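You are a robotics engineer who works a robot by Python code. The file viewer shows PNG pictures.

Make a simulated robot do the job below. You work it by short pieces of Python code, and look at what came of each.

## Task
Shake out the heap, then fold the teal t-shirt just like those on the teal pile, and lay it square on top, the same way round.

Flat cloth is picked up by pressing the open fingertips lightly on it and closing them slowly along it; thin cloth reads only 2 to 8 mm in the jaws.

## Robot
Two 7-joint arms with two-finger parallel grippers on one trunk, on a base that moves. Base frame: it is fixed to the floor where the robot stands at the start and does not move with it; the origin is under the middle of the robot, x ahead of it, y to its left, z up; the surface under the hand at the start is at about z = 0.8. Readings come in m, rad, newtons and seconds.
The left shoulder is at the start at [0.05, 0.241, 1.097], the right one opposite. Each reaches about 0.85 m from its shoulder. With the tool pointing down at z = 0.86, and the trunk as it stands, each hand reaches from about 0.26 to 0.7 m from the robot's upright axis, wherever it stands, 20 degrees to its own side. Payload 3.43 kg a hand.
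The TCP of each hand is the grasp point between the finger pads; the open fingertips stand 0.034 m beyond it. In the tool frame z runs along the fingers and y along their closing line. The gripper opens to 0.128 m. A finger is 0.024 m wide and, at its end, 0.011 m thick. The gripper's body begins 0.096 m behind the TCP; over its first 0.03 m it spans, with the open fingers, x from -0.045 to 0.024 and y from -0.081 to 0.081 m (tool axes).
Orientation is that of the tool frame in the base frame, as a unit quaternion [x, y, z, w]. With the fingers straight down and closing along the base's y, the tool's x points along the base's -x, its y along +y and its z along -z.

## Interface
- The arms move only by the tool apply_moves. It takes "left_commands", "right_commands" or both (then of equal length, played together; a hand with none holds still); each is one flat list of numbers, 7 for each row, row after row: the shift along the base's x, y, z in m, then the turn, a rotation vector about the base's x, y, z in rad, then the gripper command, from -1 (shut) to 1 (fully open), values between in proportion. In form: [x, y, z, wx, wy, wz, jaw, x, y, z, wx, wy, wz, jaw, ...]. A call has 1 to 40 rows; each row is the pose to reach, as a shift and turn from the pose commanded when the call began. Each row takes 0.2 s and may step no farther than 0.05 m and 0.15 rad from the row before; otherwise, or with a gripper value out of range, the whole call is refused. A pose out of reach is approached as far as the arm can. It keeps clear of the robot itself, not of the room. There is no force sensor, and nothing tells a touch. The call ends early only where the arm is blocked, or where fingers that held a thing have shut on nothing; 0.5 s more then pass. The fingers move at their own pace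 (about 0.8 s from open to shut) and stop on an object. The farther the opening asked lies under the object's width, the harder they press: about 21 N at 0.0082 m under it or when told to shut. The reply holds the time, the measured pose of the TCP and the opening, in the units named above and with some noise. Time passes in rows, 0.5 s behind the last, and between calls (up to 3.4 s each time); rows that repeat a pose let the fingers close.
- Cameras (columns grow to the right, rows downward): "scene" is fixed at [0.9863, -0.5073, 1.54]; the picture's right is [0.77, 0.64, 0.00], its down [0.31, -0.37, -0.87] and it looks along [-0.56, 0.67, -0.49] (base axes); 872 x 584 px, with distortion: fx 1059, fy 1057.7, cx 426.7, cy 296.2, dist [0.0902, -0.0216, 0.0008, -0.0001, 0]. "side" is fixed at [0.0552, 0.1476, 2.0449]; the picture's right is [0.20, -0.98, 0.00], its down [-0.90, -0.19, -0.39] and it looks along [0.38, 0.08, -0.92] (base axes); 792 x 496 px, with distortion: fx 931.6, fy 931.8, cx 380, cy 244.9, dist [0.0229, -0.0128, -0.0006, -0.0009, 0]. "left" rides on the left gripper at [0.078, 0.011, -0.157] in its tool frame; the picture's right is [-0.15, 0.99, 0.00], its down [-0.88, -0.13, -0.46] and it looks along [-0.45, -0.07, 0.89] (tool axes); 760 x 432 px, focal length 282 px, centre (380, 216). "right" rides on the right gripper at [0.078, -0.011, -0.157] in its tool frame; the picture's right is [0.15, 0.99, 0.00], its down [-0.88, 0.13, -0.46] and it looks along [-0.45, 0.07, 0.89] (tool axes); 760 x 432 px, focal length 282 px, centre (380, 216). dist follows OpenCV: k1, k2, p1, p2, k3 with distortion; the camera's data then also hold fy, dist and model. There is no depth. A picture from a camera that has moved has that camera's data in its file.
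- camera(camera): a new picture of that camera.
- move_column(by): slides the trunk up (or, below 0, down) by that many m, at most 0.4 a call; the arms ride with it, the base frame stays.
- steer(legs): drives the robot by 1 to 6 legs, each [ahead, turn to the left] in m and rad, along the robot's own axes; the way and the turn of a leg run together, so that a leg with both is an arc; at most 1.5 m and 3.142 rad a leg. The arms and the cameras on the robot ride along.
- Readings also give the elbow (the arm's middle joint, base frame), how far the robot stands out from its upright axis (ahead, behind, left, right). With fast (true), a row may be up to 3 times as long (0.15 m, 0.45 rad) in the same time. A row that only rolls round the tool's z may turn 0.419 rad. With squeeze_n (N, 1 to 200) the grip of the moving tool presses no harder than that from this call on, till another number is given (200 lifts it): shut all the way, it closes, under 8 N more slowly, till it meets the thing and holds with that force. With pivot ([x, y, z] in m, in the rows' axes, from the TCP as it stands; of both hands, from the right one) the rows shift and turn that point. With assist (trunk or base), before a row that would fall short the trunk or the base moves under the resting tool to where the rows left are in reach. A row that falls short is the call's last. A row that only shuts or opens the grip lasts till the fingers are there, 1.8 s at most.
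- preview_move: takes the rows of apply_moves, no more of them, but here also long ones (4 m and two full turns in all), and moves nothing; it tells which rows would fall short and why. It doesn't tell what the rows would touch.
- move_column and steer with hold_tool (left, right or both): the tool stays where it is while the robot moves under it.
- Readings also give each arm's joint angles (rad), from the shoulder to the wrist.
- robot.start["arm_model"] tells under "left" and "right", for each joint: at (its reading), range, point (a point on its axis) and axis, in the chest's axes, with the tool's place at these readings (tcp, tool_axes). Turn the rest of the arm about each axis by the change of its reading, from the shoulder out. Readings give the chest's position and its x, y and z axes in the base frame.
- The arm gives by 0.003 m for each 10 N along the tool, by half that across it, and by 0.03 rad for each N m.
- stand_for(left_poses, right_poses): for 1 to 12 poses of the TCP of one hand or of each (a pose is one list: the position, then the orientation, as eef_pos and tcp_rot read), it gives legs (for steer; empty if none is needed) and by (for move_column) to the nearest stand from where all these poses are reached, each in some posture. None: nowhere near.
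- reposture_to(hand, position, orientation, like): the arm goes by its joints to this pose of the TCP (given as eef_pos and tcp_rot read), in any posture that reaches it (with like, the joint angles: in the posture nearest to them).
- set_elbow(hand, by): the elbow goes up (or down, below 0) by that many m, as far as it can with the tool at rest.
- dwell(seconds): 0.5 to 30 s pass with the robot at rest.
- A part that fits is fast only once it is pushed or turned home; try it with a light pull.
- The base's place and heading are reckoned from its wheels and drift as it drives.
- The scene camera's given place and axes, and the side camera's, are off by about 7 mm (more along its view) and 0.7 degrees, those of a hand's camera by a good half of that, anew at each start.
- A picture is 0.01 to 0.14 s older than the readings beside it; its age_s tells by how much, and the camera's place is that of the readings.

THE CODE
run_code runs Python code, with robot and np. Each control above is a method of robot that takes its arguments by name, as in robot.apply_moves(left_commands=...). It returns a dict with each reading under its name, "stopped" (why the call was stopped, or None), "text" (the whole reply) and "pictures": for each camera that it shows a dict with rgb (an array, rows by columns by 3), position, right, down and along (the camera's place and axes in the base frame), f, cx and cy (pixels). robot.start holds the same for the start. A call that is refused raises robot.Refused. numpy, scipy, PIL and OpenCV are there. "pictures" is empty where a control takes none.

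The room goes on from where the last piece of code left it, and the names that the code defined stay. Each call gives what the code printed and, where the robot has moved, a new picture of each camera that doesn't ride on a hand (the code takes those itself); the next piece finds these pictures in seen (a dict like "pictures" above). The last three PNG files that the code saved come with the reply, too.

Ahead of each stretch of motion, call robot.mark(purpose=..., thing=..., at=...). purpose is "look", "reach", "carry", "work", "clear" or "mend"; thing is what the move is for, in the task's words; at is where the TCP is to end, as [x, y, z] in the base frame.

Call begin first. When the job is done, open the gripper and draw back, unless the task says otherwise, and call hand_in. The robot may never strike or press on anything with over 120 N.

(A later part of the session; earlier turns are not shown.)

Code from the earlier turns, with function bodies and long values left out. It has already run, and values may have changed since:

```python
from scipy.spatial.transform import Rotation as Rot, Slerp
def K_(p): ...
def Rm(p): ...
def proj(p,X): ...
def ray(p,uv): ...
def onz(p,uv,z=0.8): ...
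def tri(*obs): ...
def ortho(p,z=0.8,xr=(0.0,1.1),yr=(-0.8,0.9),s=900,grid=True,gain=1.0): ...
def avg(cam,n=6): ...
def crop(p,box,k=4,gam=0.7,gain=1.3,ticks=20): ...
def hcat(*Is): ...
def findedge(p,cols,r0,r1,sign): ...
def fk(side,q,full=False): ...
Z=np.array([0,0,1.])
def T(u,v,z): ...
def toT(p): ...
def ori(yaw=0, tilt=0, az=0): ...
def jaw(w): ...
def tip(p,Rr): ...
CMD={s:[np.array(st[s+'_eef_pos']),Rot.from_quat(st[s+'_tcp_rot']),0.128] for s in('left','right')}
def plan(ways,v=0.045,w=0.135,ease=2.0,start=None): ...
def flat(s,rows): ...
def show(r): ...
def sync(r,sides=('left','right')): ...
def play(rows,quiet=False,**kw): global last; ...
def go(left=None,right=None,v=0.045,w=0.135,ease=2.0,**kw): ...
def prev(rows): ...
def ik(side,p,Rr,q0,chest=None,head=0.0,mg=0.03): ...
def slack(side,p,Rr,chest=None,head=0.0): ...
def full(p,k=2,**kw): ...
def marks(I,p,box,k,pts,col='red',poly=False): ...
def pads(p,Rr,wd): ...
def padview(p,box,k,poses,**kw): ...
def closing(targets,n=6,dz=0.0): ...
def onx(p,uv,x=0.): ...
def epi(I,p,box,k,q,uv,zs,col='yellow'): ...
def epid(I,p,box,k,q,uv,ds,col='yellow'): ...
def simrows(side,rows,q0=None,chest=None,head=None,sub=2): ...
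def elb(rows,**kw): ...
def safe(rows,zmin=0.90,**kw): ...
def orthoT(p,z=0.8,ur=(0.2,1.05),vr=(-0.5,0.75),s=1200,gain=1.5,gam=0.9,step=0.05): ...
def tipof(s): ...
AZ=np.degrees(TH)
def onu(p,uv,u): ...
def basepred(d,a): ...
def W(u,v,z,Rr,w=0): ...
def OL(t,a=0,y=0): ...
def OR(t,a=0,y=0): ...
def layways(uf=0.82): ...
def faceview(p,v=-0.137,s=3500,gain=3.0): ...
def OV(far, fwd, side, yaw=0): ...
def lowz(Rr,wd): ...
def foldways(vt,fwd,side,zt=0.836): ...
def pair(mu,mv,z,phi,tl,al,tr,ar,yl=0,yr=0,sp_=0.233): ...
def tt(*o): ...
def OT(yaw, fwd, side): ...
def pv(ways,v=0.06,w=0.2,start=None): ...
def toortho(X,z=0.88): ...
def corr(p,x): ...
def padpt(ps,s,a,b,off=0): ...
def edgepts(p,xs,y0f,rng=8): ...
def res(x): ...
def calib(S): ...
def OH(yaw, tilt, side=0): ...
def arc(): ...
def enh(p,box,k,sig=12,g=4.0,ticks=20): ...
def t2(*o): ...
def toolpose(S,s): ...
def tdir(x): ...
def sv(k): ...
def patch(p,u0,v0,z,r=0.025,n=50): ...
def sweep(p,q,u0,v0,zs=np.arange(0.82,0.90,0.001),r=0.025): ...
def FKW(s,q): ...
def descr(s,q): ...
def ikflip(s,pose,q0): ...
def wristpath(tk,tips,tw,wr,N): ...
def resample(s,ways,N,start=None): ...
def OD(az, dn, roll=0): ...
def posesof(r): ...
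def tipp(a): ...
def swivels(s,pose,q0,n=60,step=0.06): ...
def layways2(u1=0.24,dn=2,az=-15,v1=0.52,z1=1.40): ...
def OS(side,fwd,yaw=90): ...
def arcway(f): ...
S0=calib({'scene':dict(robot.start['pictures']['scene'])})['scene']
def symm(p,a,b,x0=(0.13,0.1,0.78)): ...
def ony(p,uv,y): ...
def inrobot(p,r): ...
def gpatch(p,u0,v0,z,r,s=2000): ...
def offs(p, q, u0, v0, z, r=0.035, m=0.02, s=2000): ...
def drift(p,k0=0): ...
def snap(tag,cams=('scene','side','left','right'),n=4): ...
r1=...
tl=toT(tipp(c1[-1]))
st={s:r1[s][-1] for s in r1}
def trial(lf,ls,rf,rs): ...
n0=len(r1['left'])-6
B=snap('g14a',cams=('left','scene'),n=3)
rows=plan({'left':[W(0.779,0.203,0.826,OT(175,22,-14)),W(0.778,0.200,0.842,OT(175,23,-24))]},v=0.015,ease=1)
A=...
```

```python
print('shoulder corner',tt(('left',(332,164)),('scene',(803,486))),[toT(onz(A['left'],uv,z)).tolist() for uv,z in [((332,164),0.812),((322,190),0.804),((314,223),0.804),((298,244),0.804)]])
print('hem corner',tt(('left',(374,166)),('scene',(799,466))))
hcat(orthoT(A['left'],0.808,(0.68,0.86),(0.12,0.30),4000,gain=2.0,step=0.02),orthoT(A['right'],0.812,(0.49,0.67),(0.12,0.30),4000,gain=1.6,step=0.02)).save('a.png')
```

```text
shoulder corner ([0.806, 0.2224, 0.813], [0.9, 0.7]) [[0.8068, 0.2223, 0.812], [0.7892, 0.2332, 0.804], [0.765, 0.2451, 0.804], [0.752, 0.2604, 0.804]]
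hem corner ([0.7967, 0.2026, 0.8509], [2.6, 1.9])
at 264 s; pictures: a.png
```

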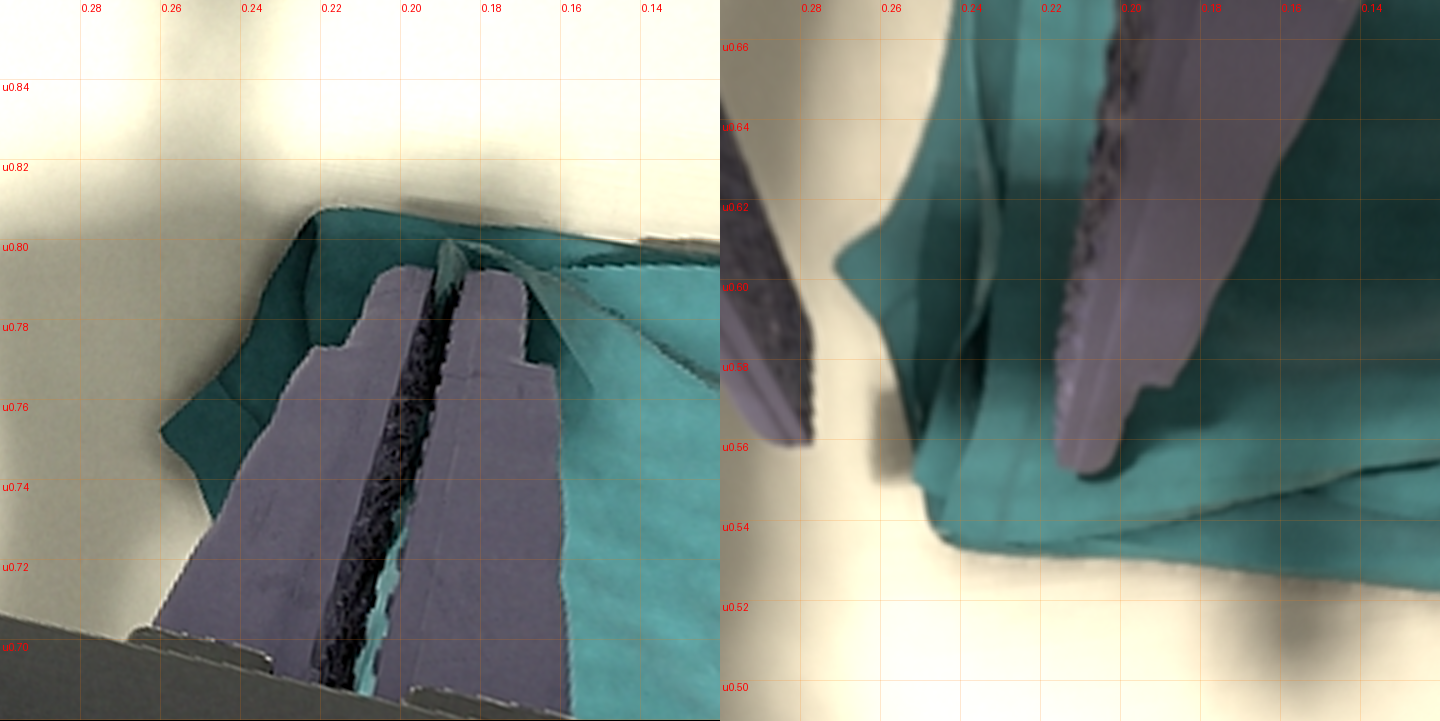

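```python
ra={'left':[W(0.782,0.200,0.834,OT(175,23,-20),0.0),W(0.785,0.201,0.826,OT(175,23,-17),0.0),W(0.785,0.207,0.825,OT(175,23,-15),0.012),W(0.785,0.218,0.825,OT(175,23,-12),0.021),W(0.786,0.232,0.826,OT(175,23,-9),0.024),W(0.786,0.247,0.830,OT(175,23,-8),0.028)]}
rb=plan({'left':[W(0.783,0.265,0.855,OT(175,24,-12),0.04),W(0.775,0.265,0.885,OT(175,27,-18),0.052)]},v=0.025,ease=1.5,start={'left':ra['left'][-1]})
rows={'left':ra['left']+rb['left']}; n=len(rows['left'])
rows['right']=resample('right',[W(0.551,0.236,0.862,OT(-1,4,6),0.052)],n)
if safe(rows):
    robot.mark(purpose='mend',thing='lay the hem corner back; the shoulder layers were missed',at=[float(x) for x in rows['left'][-1][0]])
    play(rows)
    robot.mark(purpose='reach',thing='near shoulder corner of the folded t-shirt',at=[float(x) for x in T(0.55,0.236,0.84)])
    before=snap('mid14',cams=('side','left','right'),n=3)
    last=robot.steer(legs=[[0.0,0.15]],hold_tool='right'); print(last['stopped'])
    show(last); sync(last)
    A=snap('pre15',n=5)
    hcat(orthoT(A['left'],0.812,(0.68,0.86),(0.12,0.30),4000,gain=2.0,step=0.02),orthoT(A['right'],0.812,(0.49,0.67),(0.12,0.30),4000,gain=1.6,step=0.02)).save('a.png')
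    crop(A['scene'],(480,360,872,564),4,gain=2.6).save('b.png')
```

```text
left elbow zmin 1.096 wrist zmin 1.064 elbow end [0.254 0.458 1.131] err 0.0003 q [ 1.7   0.28 -1.84  0.79 -1.11  0.97  0.13]
right elbow zmin 1.121 wrist zmin 1.119 elbow end [0.495 0.029 1.128] err 0.0002 q [ 1.68 -0.12 -1.61  1.1   1.63 -1.46  1.51]
10 rows: every row is in reach
t=266.7 stopped=None
 left: [0.6718, 0.4498, 0.915] T[0.7598 0.2763 0.915 ] err [-0.0002  0.0019  0.0012] 0.007 w=0.0517 q=[1.698, 0.276, -1.827, 0.78, -1.124, 0.981, 0.136]
 right: [0.4772, 0.3571, 0.8952] T[0.5487 0.2328 0.8952] err [-0.      0.0003 -0.0005] 0.002 w=0.0509 q=[1.672, -0.122, -1.609, 1.1, 1.623, -1.463, 1.51]
 chest [0.0959, 0.0185, 1.0966] base [0.0941, 0.0179, 0.507]
None
t=269.1 stopped=None
 left: [0.6002, 0.5317, 0.9144] T[0.7098 0.3729 0.9144] err [-0.0718  0.0838  0.0006] 0.151 w=0.0517 q=[1.709, 0.279, -1.859, 0.784, -1.08, 0.965, 0.119]
 right: [0.4766, 0.3573, 0.8946] T[0.5482 0.2331 0.8946] err [-0.0006  0.0005 -0.0011] 0.005 w=0.0509 q=[1.684, 0.108, -1.627, 1.319, 1.618, -1.456, 1.648]
 chest [0.0959, 0.0184, 1.0964] base [0.0961, 0.0166, 0.66]
at 269 s; pictures: scene, side, a.png, b.png
```

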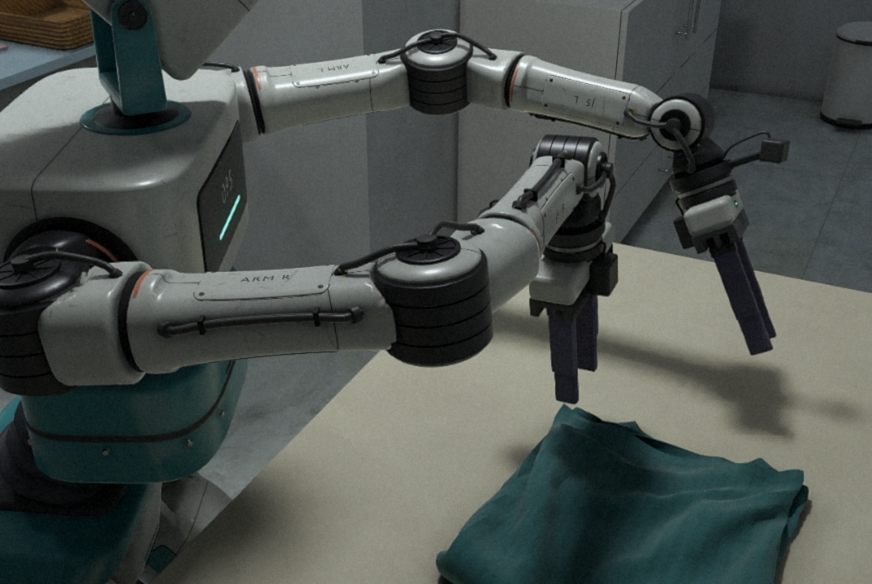

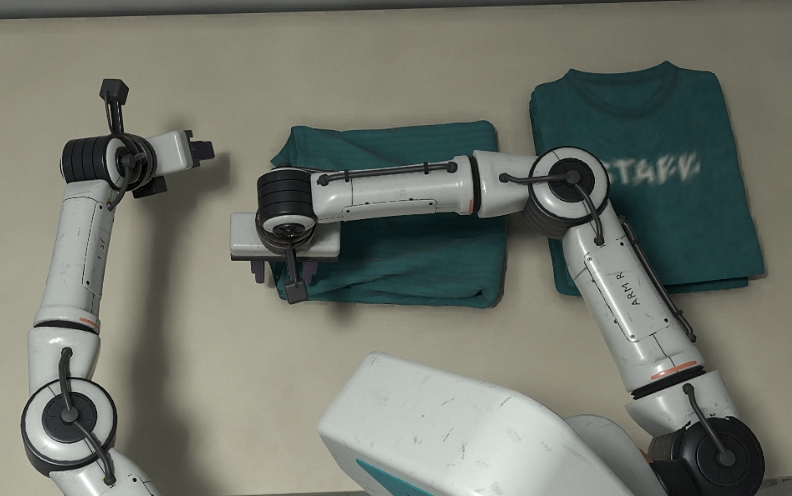

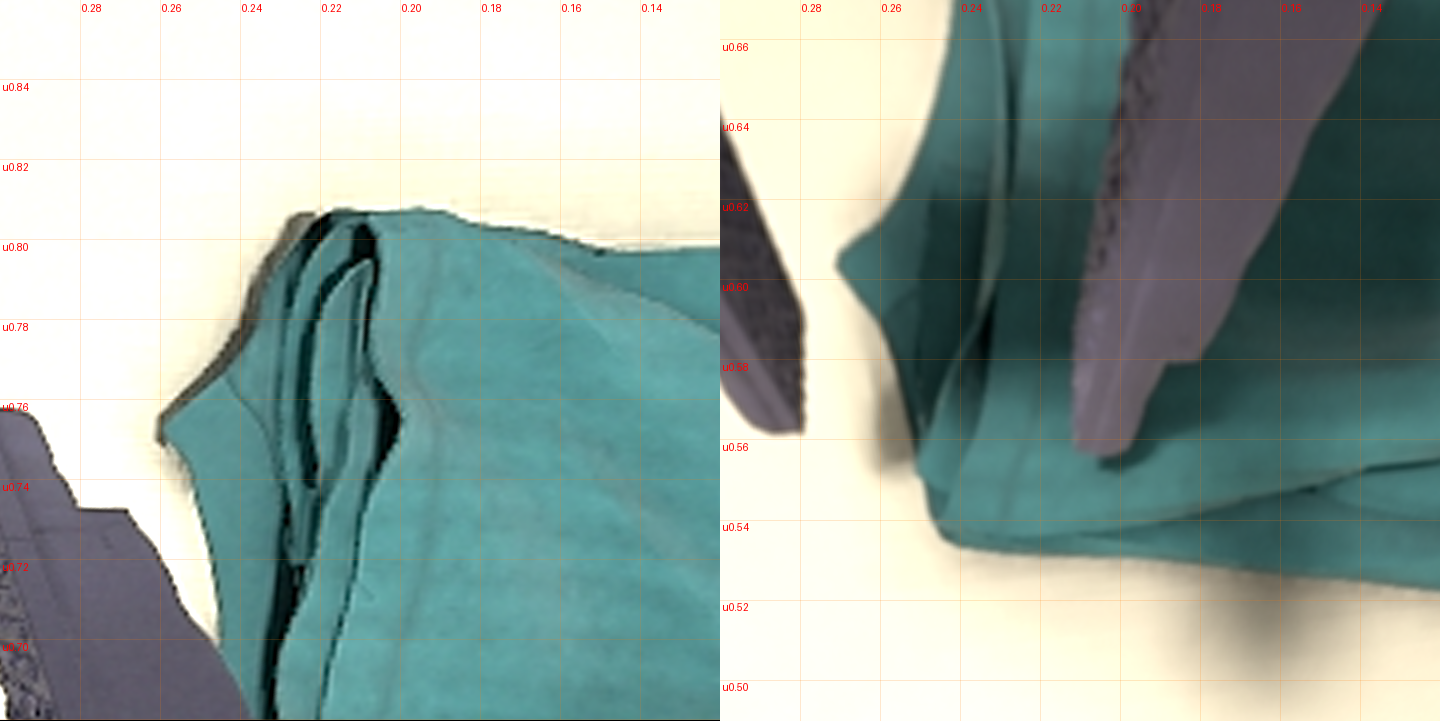

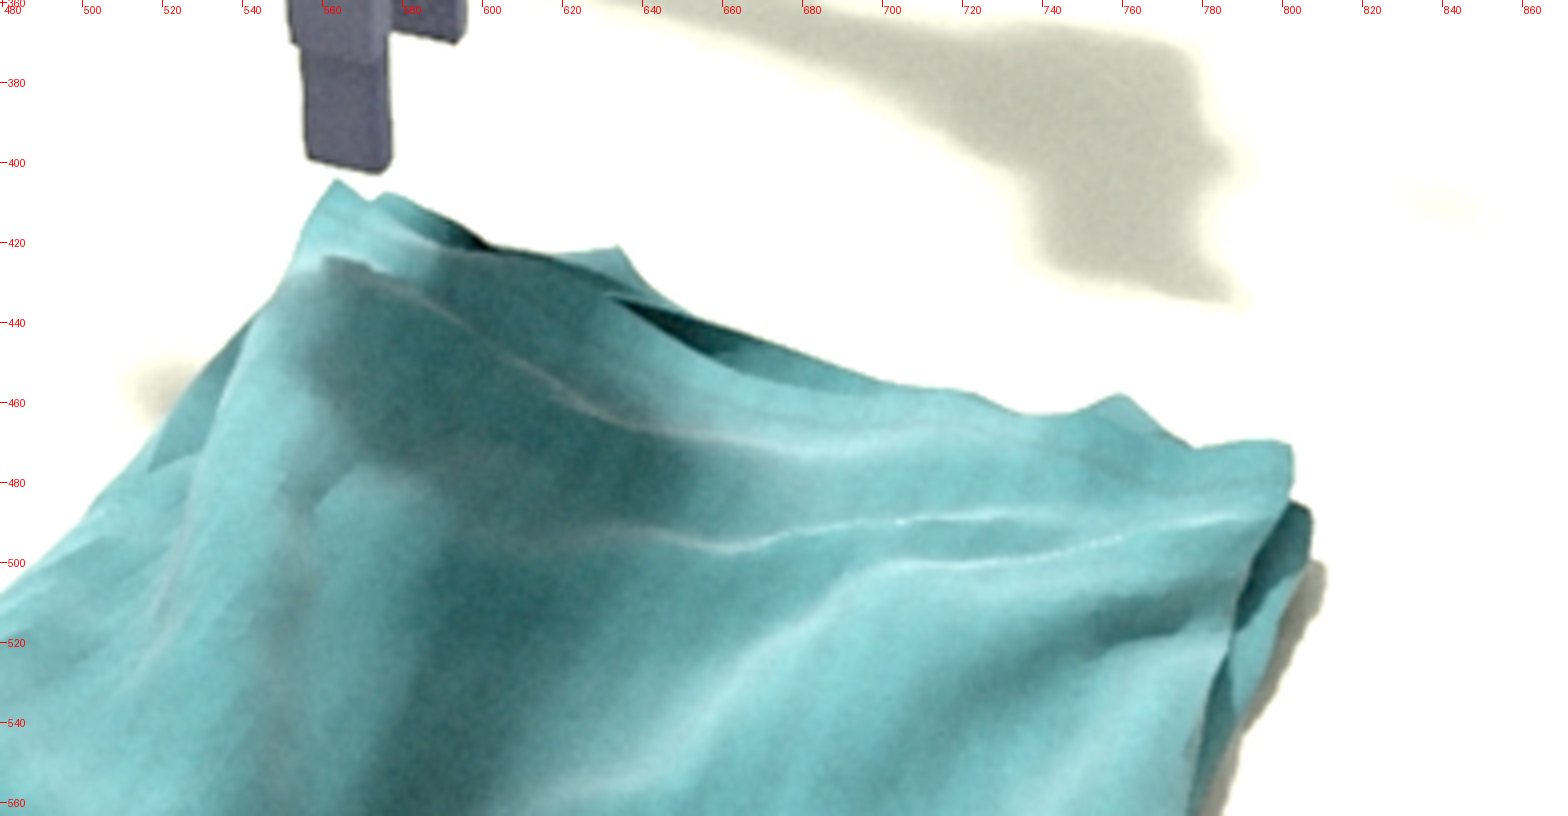

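```python
def scooppose(u,vin,w,yaw,fwd,h=0.0095,zp=0.7992,maxlean=18):
    lean=min(maxlean,np.degrees(np.arcsin(h/(w+0.011))))
    Rr=Rot.from_rotvec(Z*np.radians(yaw-180*round(yaw/180)))*OT(180*round(yaw/180),fwd,-lean)
    q=[np.array([toT(c) for c in f]) for f in pads(tip([0,0,0],Rr),Rr,w)]; inner=min(q,key=lambda a:a[:,1].mean())
    c=inner[:2].mean(0); zl=min(a[:,2].min() for a in q)
    return W(u-c[0],vin-c[1],zp-zl,Rr,w)
def scoop(u,vin,w0,yaw,fwd,n=7,drag=0.003,**kw):
    ws=np.linspace(w0,0.012,n); P=[scooppose(u,vin+drag*i/(n-1),w,yaw,fwd,**kw) for i,w in enumerate(ws)]
    js=list(ws[2:])+[0.0,0.0]
    return P[0],[[p[0],p[1],j] for p,j in zip(P[1:],js[:-1])]
g,cl=scoop(0.5505,0.205,0.052,0,3)
for p in [g]+cl: print(toT(tipp(p)),tdir(p[1].as_matrix()[:,2]),round(p[2],3))
print(np.round([[toT(c) for c in q] for q in pads(*g)],4))
padview(A['right'],(300,110,450,230),6,[g],gain=1.6).save('a.png')
land=plan({'right':[(g[0]+Z*0.028,g[1],0.052),g]},v=0.02)['right']
rows={'right':land+cl}; rows['left']=[CMD['left']]*len(rows['right'])
print(safe(rows))
```

```text
[0.5505 0.2307 0.8054] [0.05, -0.15, -0.99] 0.052
[0.5505 0.2278 0.8055] [0.05, -0.17, -0.98] 0.039
[0.5505 0.225  0.8056] [0.05, -0.19, -0.98] 0.032
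[0.5505 0.2221 0.8058] [0.05, -0.22, -0.97] 0.025
[0.5505 0.2192 0.806 ] [0.05, -0.26, -0.96] 0.019
[0.5505 0.2164 0.8061] [0.05, -0.31, -0.95] 0.012
[0.5505 0.2137 0.8051] [0.05, -0.31, -0.95] 0.0
[[[0.5625 0.2051 0.8099]
  [0.5385 0.2049 0.8087]
  [0.5385 0.194  0.8104]
  [0.5625 0.1942 0.8116]]

 [[0.5625 0.2565 0.8021]
  [0.5385 0.2563 0.8009]
  [0.5385 0.2672 0.7992]
  [0.5625 0.2674 0.8004]]]
right elbow zmin 1.098 wrist zmin 1.062 elbow end [0.454 0.118 1.098] err 0.0003 q [ 1.59 -0.27 -1.79  0.74  1.65 -1.74  1.4 ]
left elbow zmin 1.133 wrist zmin 1.114 elbow end [0.185 0.477 1.133] err 0.0002 q [ 1.71  0.28 -1.86  0.78 -1.08  0.96  0.12]
11 rows: every row is in reach
True
at 269 s; pictures: scene, side, a.png
```

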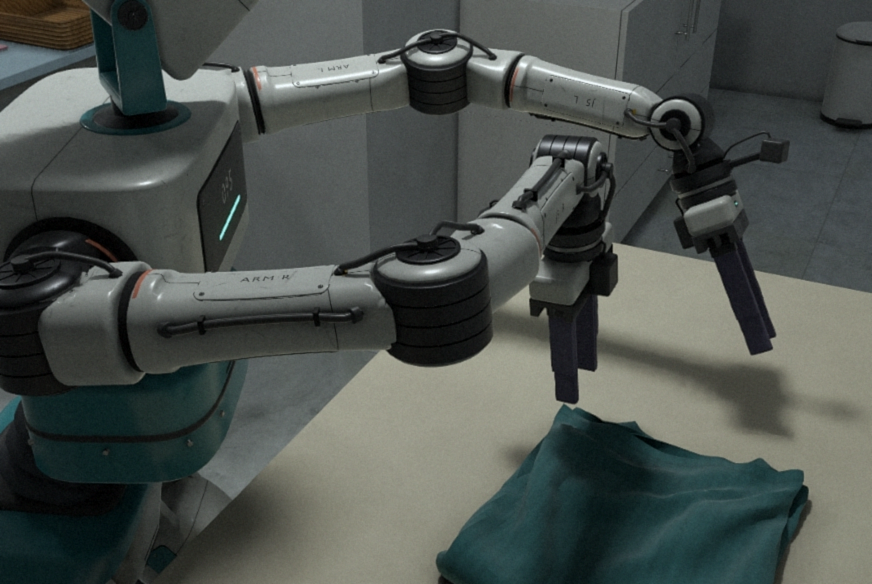

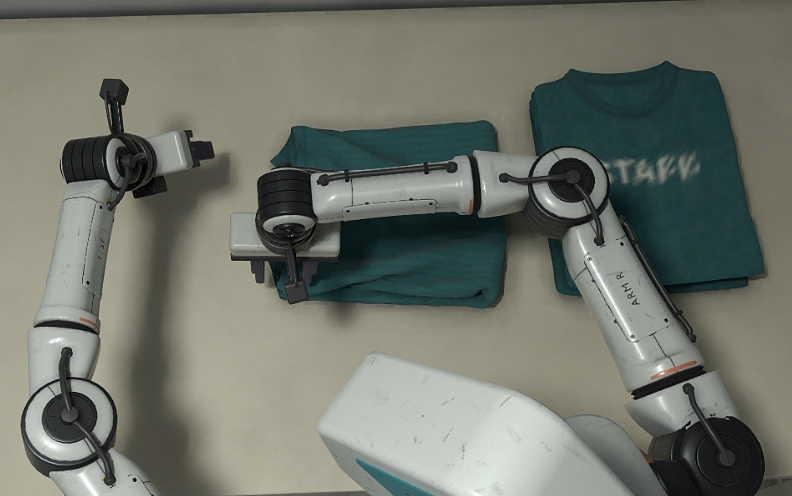

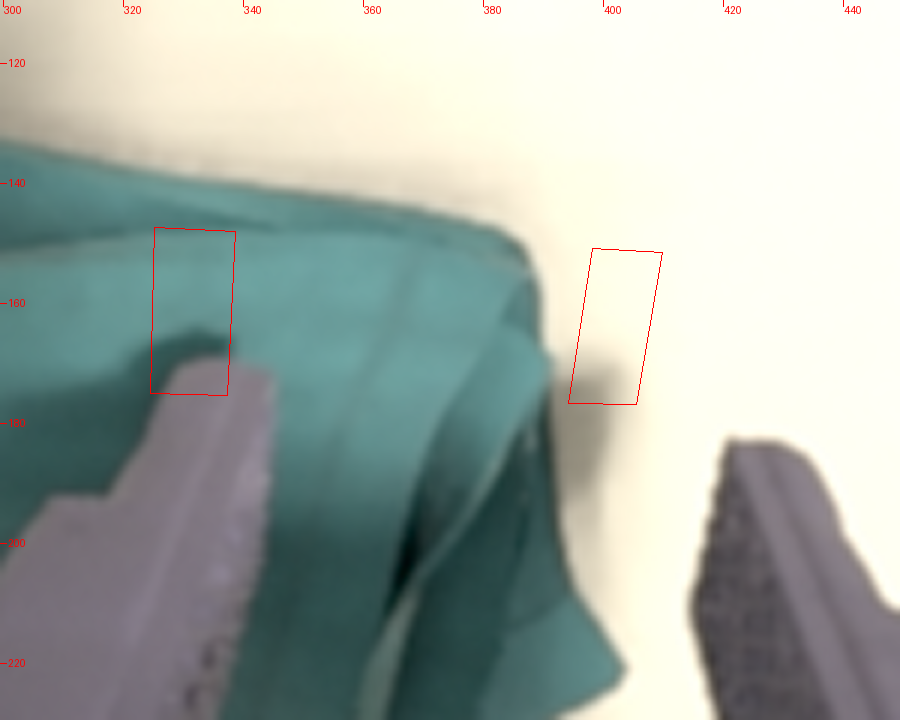

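```python
g,cl=scoop(0.551,0.205,0.053,0,1.0)
land=plan({'right':[(g[0]+Z*0.028,g[1],0.053),g]},v=0.02)['right']
rows={'right':land+cl}; rows['left']=[CMD['left']]*len(rows['right'])
if safe(rows):
    r=play({'right':land}); B=snap('g15a',cams=('right','left'),n=3)
    ez=r['right_eef_pos'][2]-g[0][2]; print('ez',ez)
    if ez<0.0022:
        r=play({'right':cl})
    A=snap('g15',n=4)
    hcat(crop(B['right'],(300,120,460,260),5,gain=2.0,gam=0.8),crop(A['right'],(300,120,460,260),5,gain=2.0,gam=0.8)).save('a.png')
    hcat(crop(A['scene'],(520,370,660,490),6,gain=3.0),crop(A['left'],(440,200,700,432),3,gain=2.0)).save('b.png')
```

```text
right elbow zmin 1.095 wrist zmin 1.062 elbow end [0.45  0.121 1.095] err 0.0003 q [ 1.58 -0.28 -1.78  0.68  1.66 -1.75  1.36]
left elbow zmin 1.133 wrist zmin 1.114 elbow end [0.185 0.477 1.133] err 0.0002 q [ 1.71  0.28 -1.86  0.78 -1.08  0.96  0.12]
11 rows: every row is in reach
t=270.5 stopped=None
 left: [0.6, 0.5317, 0.9146] T[0.7096 0.373  0.9146] err [-0.0002  0.      0.0002] 0.000 w=0.0517 q=[1.709, 0.279, -1.861, 0.784, -1.08, 0.963, 0.12]
 right: [0.478, 0.3608, 0.8395] T[0.5503 0.2362 0.8395] err [-0.     -0.0001  0.0009] 0.004 w=0.054 q=[1.59, -0.138, -1.705, 0.911, 1.637, -1.616, 1.463]
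 chest [0.0957, 0.0183, 1.0965] base [0.0961, 0.0166, 0.66]
ez 0.0008817801057543484
t=272.2 stopped=None
 left: [0.5999, 0.5318, 0.9144] T[0.7096 0.3731 0.9144] err [-0.0003  0.0001  0.    ] 0.000 w=0.0517 q=[1.709, 0.279, -1.861, 0.784, -1.08, 0.963, 0.12]
 right: [0.4812, 0.3499, 0.8392] T[0.5509 0.2248 0.8392] err [0.0003 0.0007 0.0022] 0.007 w=0.0099 q=[1.574, -0.283, -1.754, 0.672, 1.63, -1.765, 1.363]
 chest [0.0956, 0.0185, 1.0964] base [0.0961, 0.0166, 0.66]
at 272 s; pictures: scene, side, a.png, b.png
```

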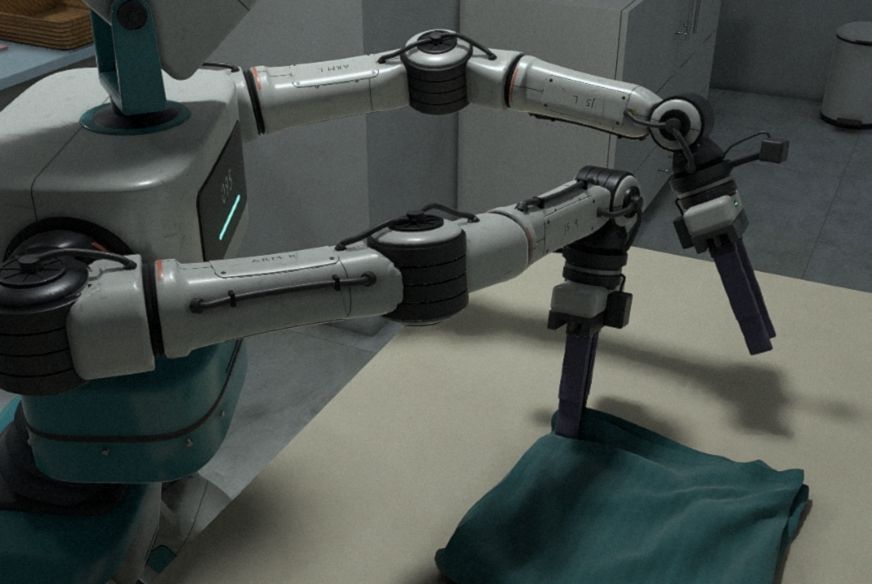

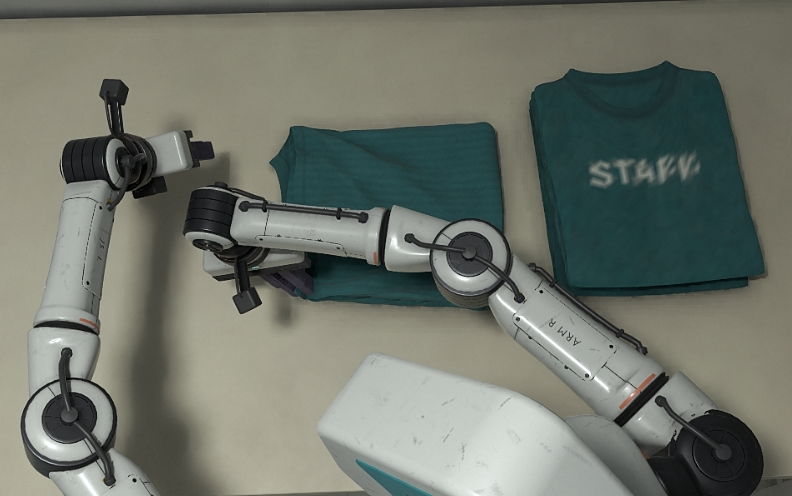

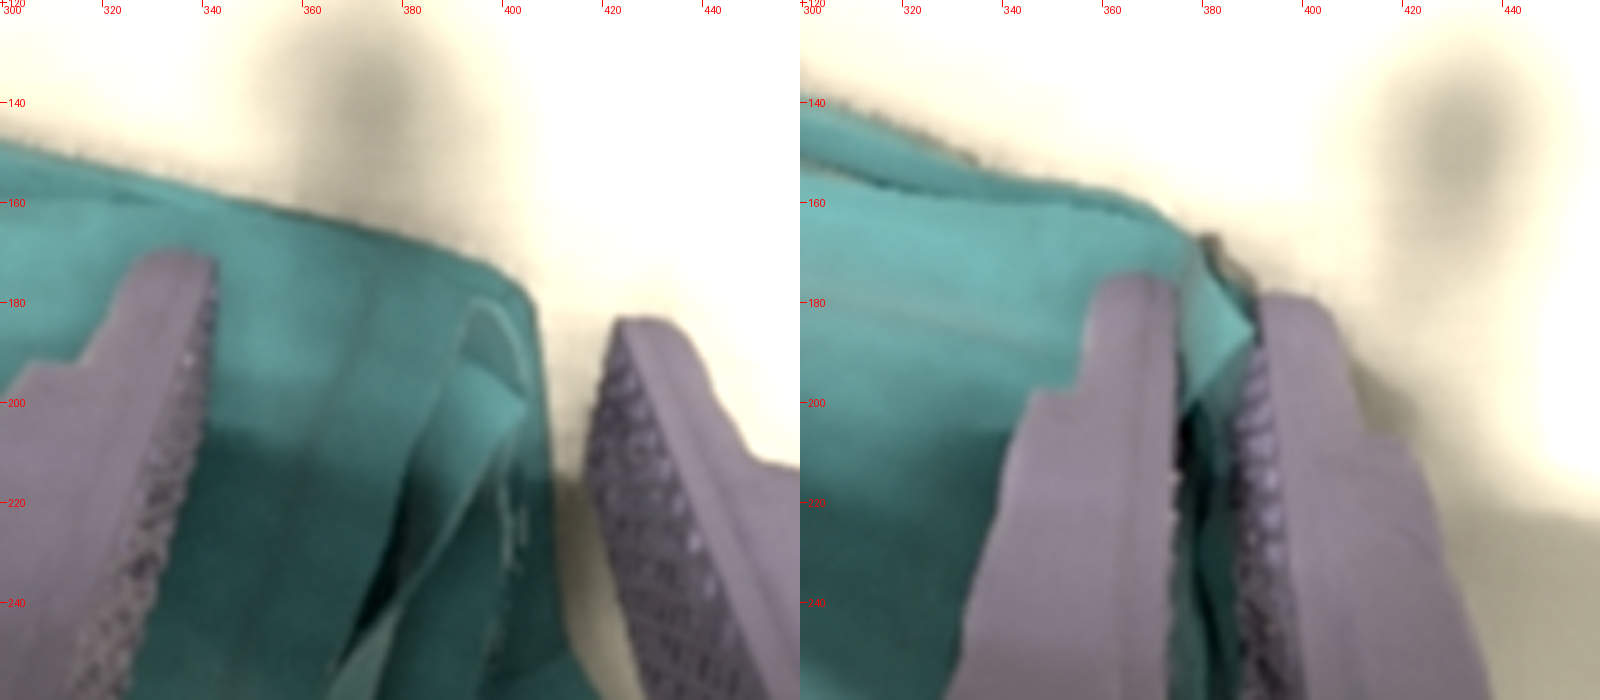

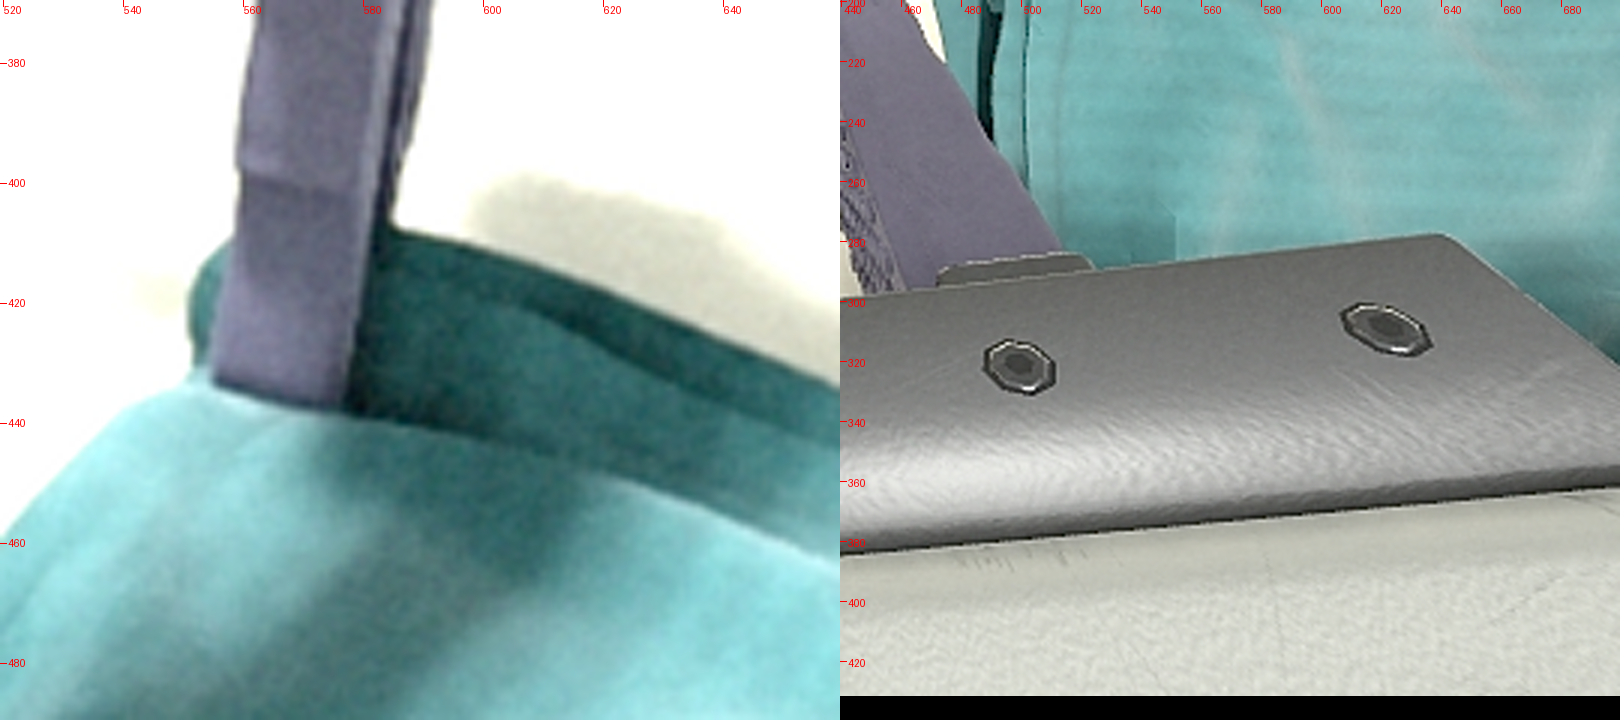

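```python
print('lower hip plate notch',symm(S0,(45,492),(113,455),(0.08,0.04,0.8)))
wr=[W(0.551,0.212,0.822,OT(-2,1,-8)),W(0.551,0.208,0.836,OT(-4,1,18)),W(0.551,0.207,0.836,OT(-4,1,46))]
rows=plan({'right':wr},v=0.015,w=0.14); rows['left']=[CMD['left']]*len(rows['right'])
def arc_check(poses,ahead,turn,q0=None,n=12):
    ch0=np.array(last['chest position']); h0=last['robot x, y, heading'][2]
    for s,ps in poses.items():
        q=np.array(last[s+'_joint angles']) if q0 is None else q0[s]; ch=ch0.copy(); E=[]
        for i in range(n):
            h=h0+turn*(i+0.5)/n; ch=ch+ahead/n*np.array([np.cos(h),np.sin(h),0])
            o=simrows(s,[ps],q0=q,chest=ch,head=h0+turn*(i+1)/n); q=o[-1][0]; E.append((o[-1][3],o[-1][1][2]))
        print(s,'q',np.round(q,2),'err',round(max(e[0] for e in E),4),'elbow zmin',round(min(e[1] for e in E),3),'elbow',toT(o[-1][1]),'chest',toT(ch),'heading',round(np.degrees(h0+turn)-AZ,1))
q0={s:simrows(s,rows[s])[-1][0] for s in rows}
arc_check({s:rows[s][-1] for s in rows},0.025,-0.68,q0)
print(safe(rows))
```

```text
lower hip plate notch (array([0.018, 0.046, 0.718]), array([ 0.4,  0.7, -0.4, -0.7]))
right q [ 1.31 -0.17 -1.5   1.26  1.65 -0.87  1.11] err 0.0003 elbow zmin 1.02 elbow [ 0.4087 -0.2547  1.0195] chest [ 0.1217 -0.0029  1.0964] heading -15.0
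left q [ 2.18  1.66 -2.08  1.78 -1.6   1.11  0.53] err 0.0002 elbow zmin 1.083 elbow [0.3102 0.5176 1.0829] chest [ 0.1217 -0.0029  1.0964] heading -15.0
right elbow zmin 1.039 wrist zmin 1.024 elbow end [ 0.588 -0.151  1.039] err 0.0003 q [ 1.33  0.74 -1.51  1.92  1.31 -0.73  1.7 ]
left elbow zmin 1.133 wrist zmin 1.114 elbow end [0.185 0.477 1.133] err 0.0002 q [ 1.71  0.28 -1.86  0.78 -1.08  0.96  0.12]
10 rows: every row is in reach
True
at 272 s; pictures: scene, side
```

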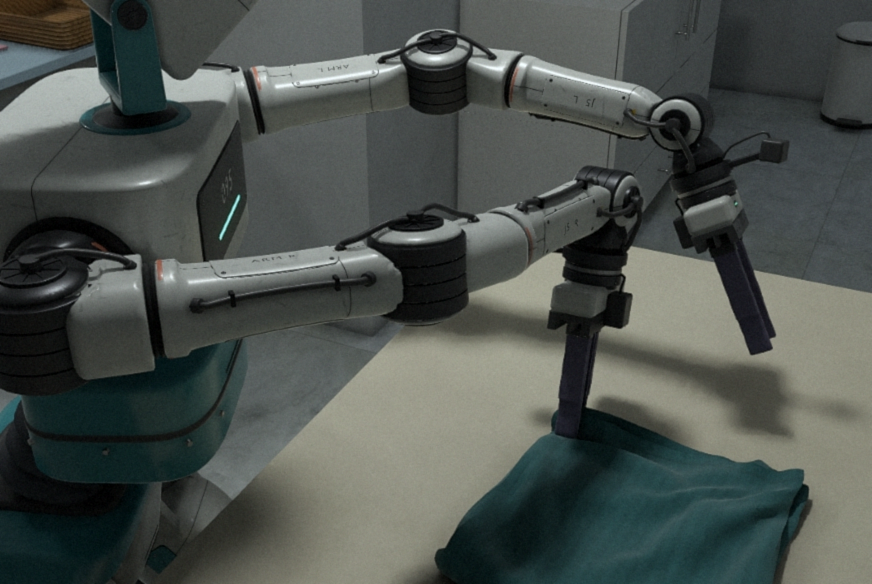

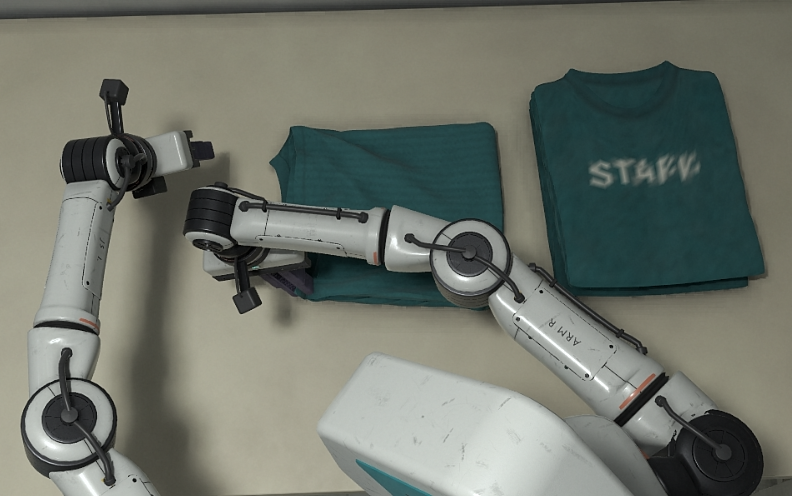

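```python
wr=[W(0.551,0.212,0.822,OT(-2,1,-9)),W(0.551,0.208,0.838,OT(-4,1,8))]
rows=plan({'right':wr},v=0.015,w=0.13,ease=1)
play(rows); A=snap('g15b',n=4)
hcat(crop(A['right'],(300,110,480,280),5,gain=2.0,gam=0.8),crop(A['scene'],(510,350,660,500),5,gain=3.0)).save('a.png')
crop(A['side'],(240,200,380,320),8,gain=2.2).save('b.png')
```

```text
t=273.5 stopped=None
 left: [0.5999, 0.532, 0.9142] T[0.7096 0.3733 0.9142] err [-0.0003  0.0003 -0.0002] 0.000 w=0.0517 q=[1.707, 0.279, -1.859, 0.784, -1.08, 0.963, 0.12]
 right: [0.4857, 0.3296, 0.8722] T[0.5504 0.204  0.8722] err [-0.0002  0.0007  0.0005] 0.004 w=0.0087 q=[1.635, 0.236, -1.632, 1.445, 1.611, -1.396, 1.702]
 chest [0.0958, 0.0186, 1.0968] base [0.0961, 0.0166, 0.66]
at 274 s; pictures: scene, side, a.png, b.png
```

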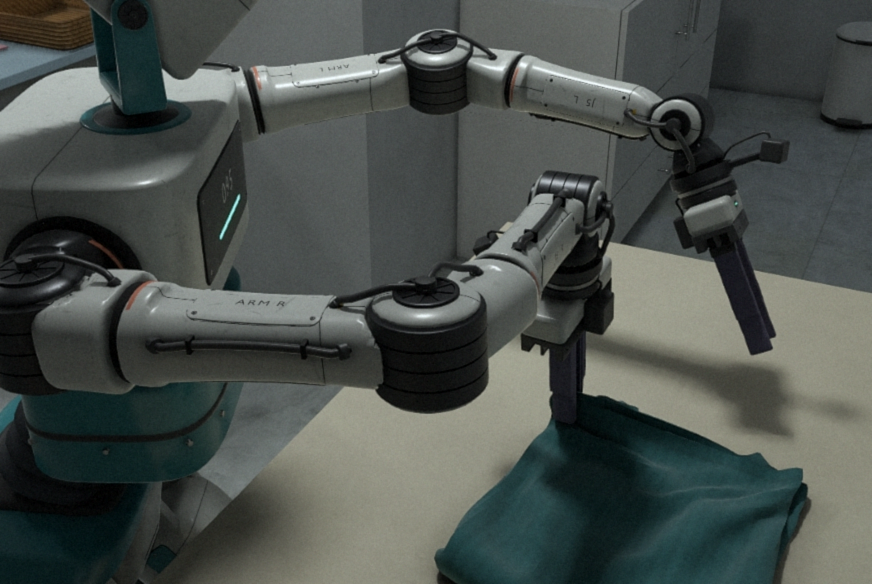

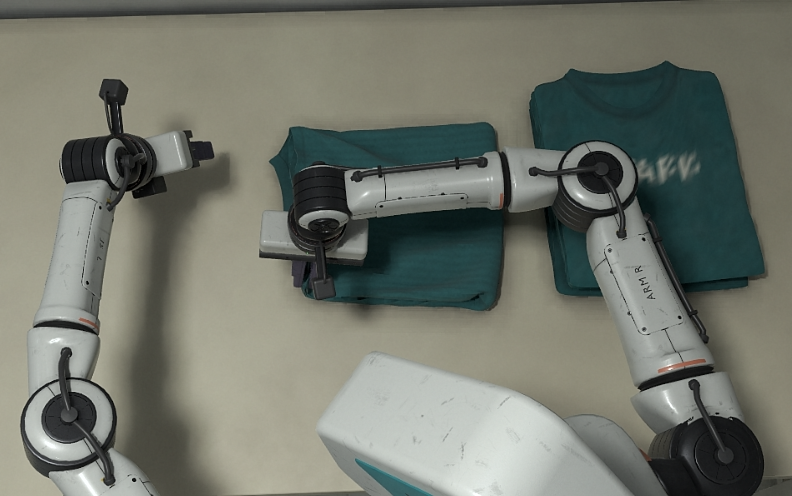

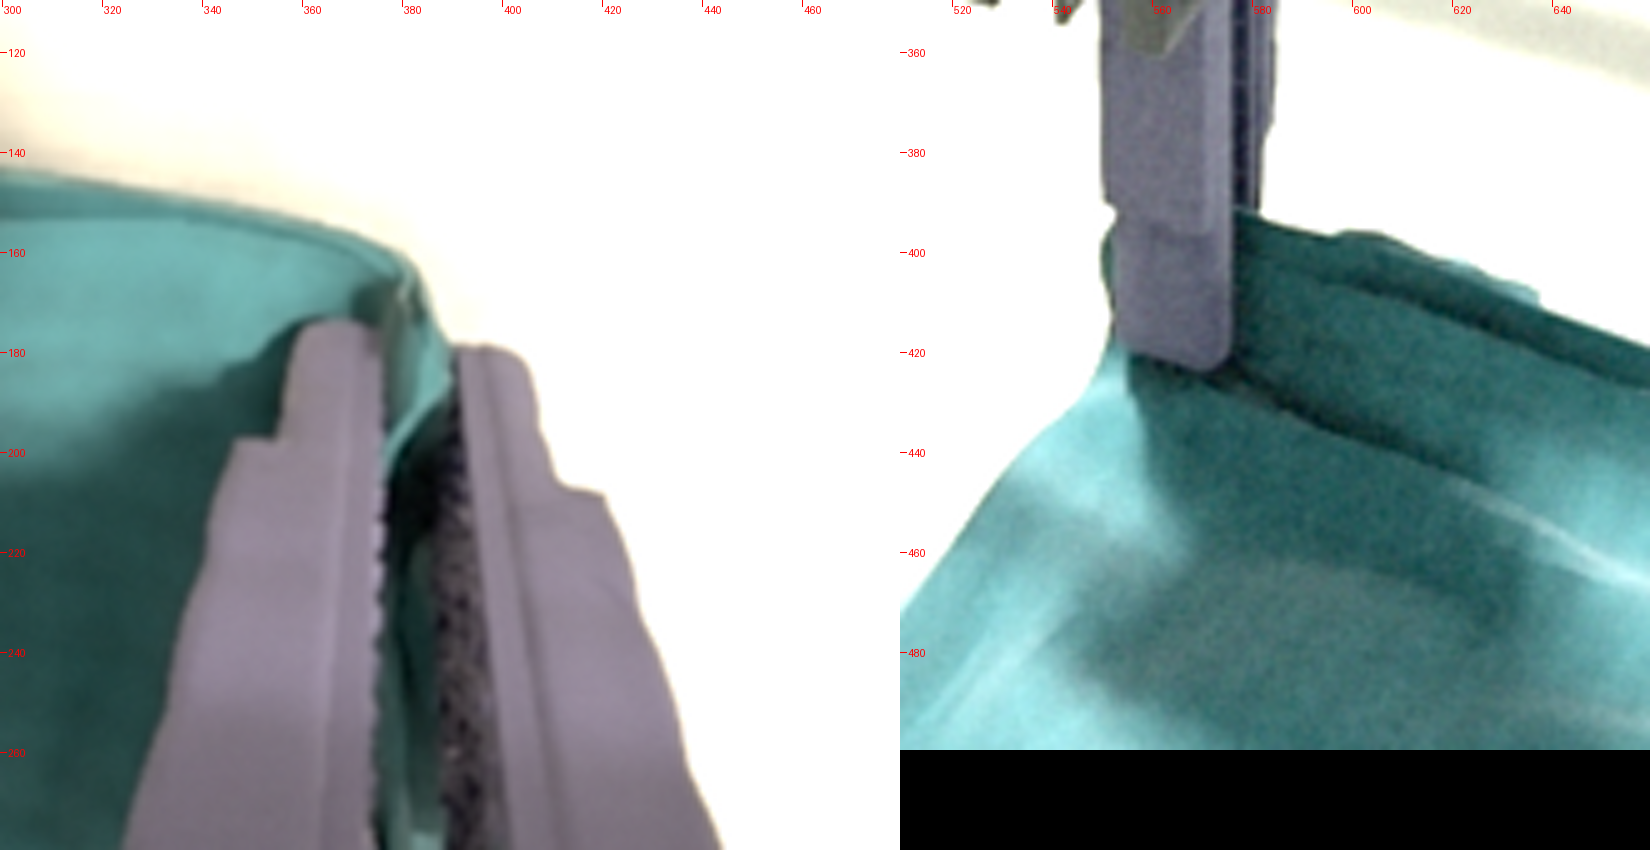

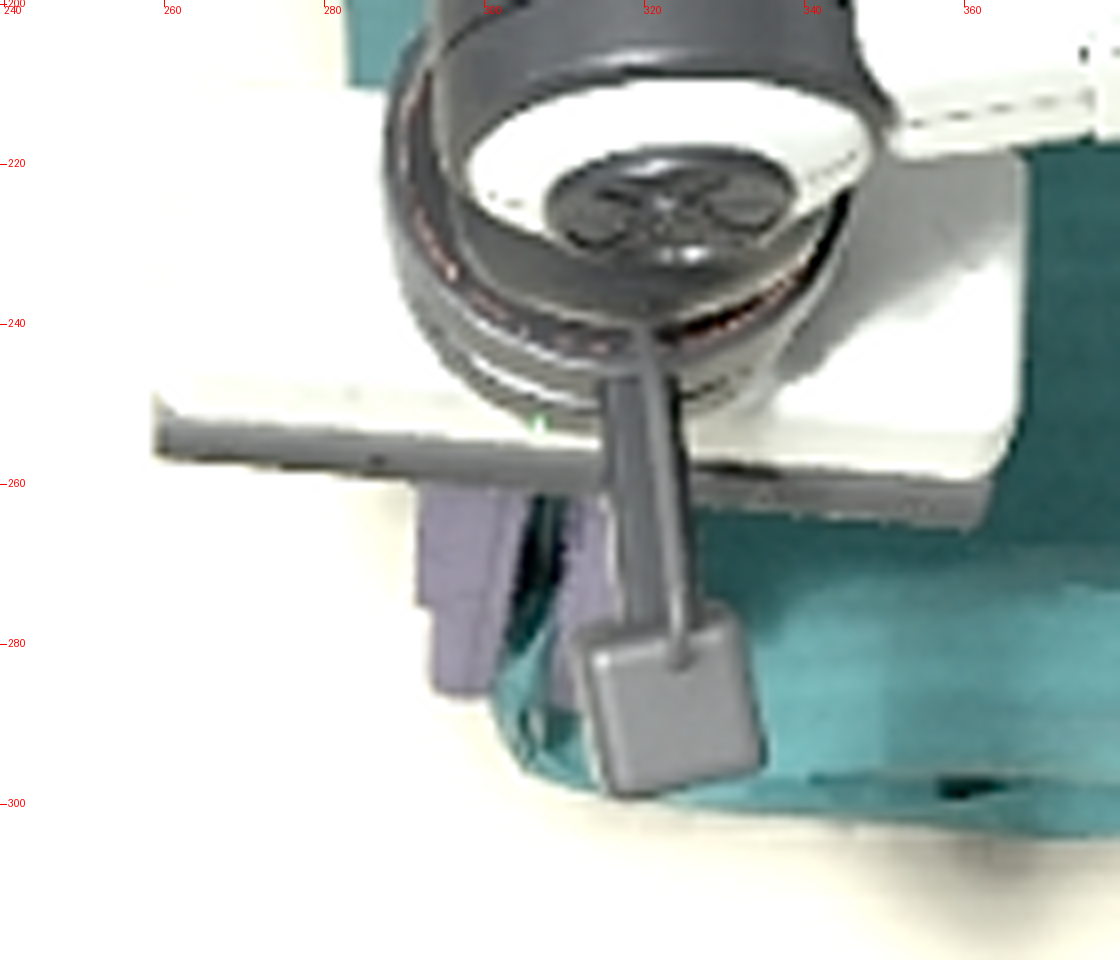

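```python
rows=plan({'right':[W(0.551,0.210,0.830,OT(-4,1,43))]},v=0.015,w=0.14,ease=1.5); rows['left']=[CMD['left']]*len(rows['right'])
q0={s:simrows(s,rows[s])[-1][0] for s in rows}
arc_check({s:rows[s][-1] for s in rows},0.035,-0.68,q0)
if safe(rows):
    robot.mark(purpose='reach',thing='far shoulder corner of the folded t-shirt',at=[float(x) for x in T(0.785,0.215,0.84)])
    play(rows)
    before=snap('mid15',cams=('side','left','right'),n=3)
    last=robot.steer(legs=[[0.035,-0.68]],hold_tool='both'); print(last['stopped'],last['text'][:200])
    show(last); sync(last)
    A=snap('mid16',n=5)
    hcat(full(before['left'],1,gain=1.3),full(before['right'],1,gain=1.3)).save('b.png')
    hcat(full(A['left'],1,gain=1.3),full(A['right'],1,gain=1.3)).save('c.png')
```

```text
right q [ 1.34 -0.19 -1.54  1.28  1.63 -0.88  1.18] err 0.0003 elbow zmin 1.029 elbow [ 0.421  -0.2476  1.0294] chest [ 0.1317 -0.0021  1.0968] heading -15.0
left q [ 2.19  1.69 -2.07  1.82 -1.62  1.13  0.54] err 0.0002 elbow zmin 1.077 elbow [0.3118 0.5201 1.0772] chest [ 0.1317 -0.0021  1.0968] heading -15.0
right elbow zmin 1.049 wrist zmin 1.028 elbow end [ 0.59  -0.137  1.049] err 0.0003 q [ 1.38  0.7  -1.56  1.89  1.32 -0.76  1.73]
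left elbow zmin 1.133 wrist zmin 1.114 elbow end [0.185 0.477 1.133] err 0.0002 q [ 1.71  0.28 -1.86  0.78 -1.08  0.96  0.12]
6 rows: every row is in reach
t=275.3 stopped=None
 left: [0.6001, 0.5319, 0.9144] T[0.7098 0.3732 0.9144] err [-0.0001  0.0002  0.    ] 0.000 w=0.0517 q=[1.71, 0.279, -1.859, 0.784, -1.08, 0.965, 0.12]
 right: [0.4899, 0.3126, 0.8553] T[0.5504 0.1865 0.8553] err [ 0.0001 -0.0003  0.0004] 0.004 w=0.0084 q=[1.391, 0.705, -1.574, 1.899, 1.326, -0.75, 1.73]
 chest [0.0959, 0.0185, 1.0956] base [0.0961, 0.0166, 0.66]
stopped in leg 1: the robot was blocked (the scanner: something stands in the base's way); the commanded pose is now the measured one time: 284.1
left_eef_pos: [0.5966, 0.5358, 0.9149]
left_tcp_rot: [0.943, 0.185, 0.262, 0.093]
left_width: 0.0517
left_joint angles: [2.086, 1.59, -2.021, 1.78, -1.574, 1.072, 0.55]
left_elbow: [0.173,
t=284.1 stopped=stopped in leg 1: the robot was blocked (the scanner: something stands in the base's way); the commanded pose is now the measured one
 left: [0.5966, 0.5358, 0.9149] T[0.7073 0.3778 0.9149] err [-0.0036  0.0041  0.0005] 0.006 w=0.0517 q=[2.086, 1.59, -2.021, 1.78, -1.574, 1.072, 0.55]
 right: [0.4872, 0.3159, 0.8551] T[0.5486 0.1904 0.8551] err [-0.0026  0.003   0.0002] 0.008 w=0.0084 q=[1.349, -0.136, -1.539, 1.323, 1.618, -0.869, 1.213]
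 chest [0.1257, 0.0299, 1.0967] base [0.1281, 0.0311, 0.033]
at 284 s; pictures: scene, side, b.png, c.png
```

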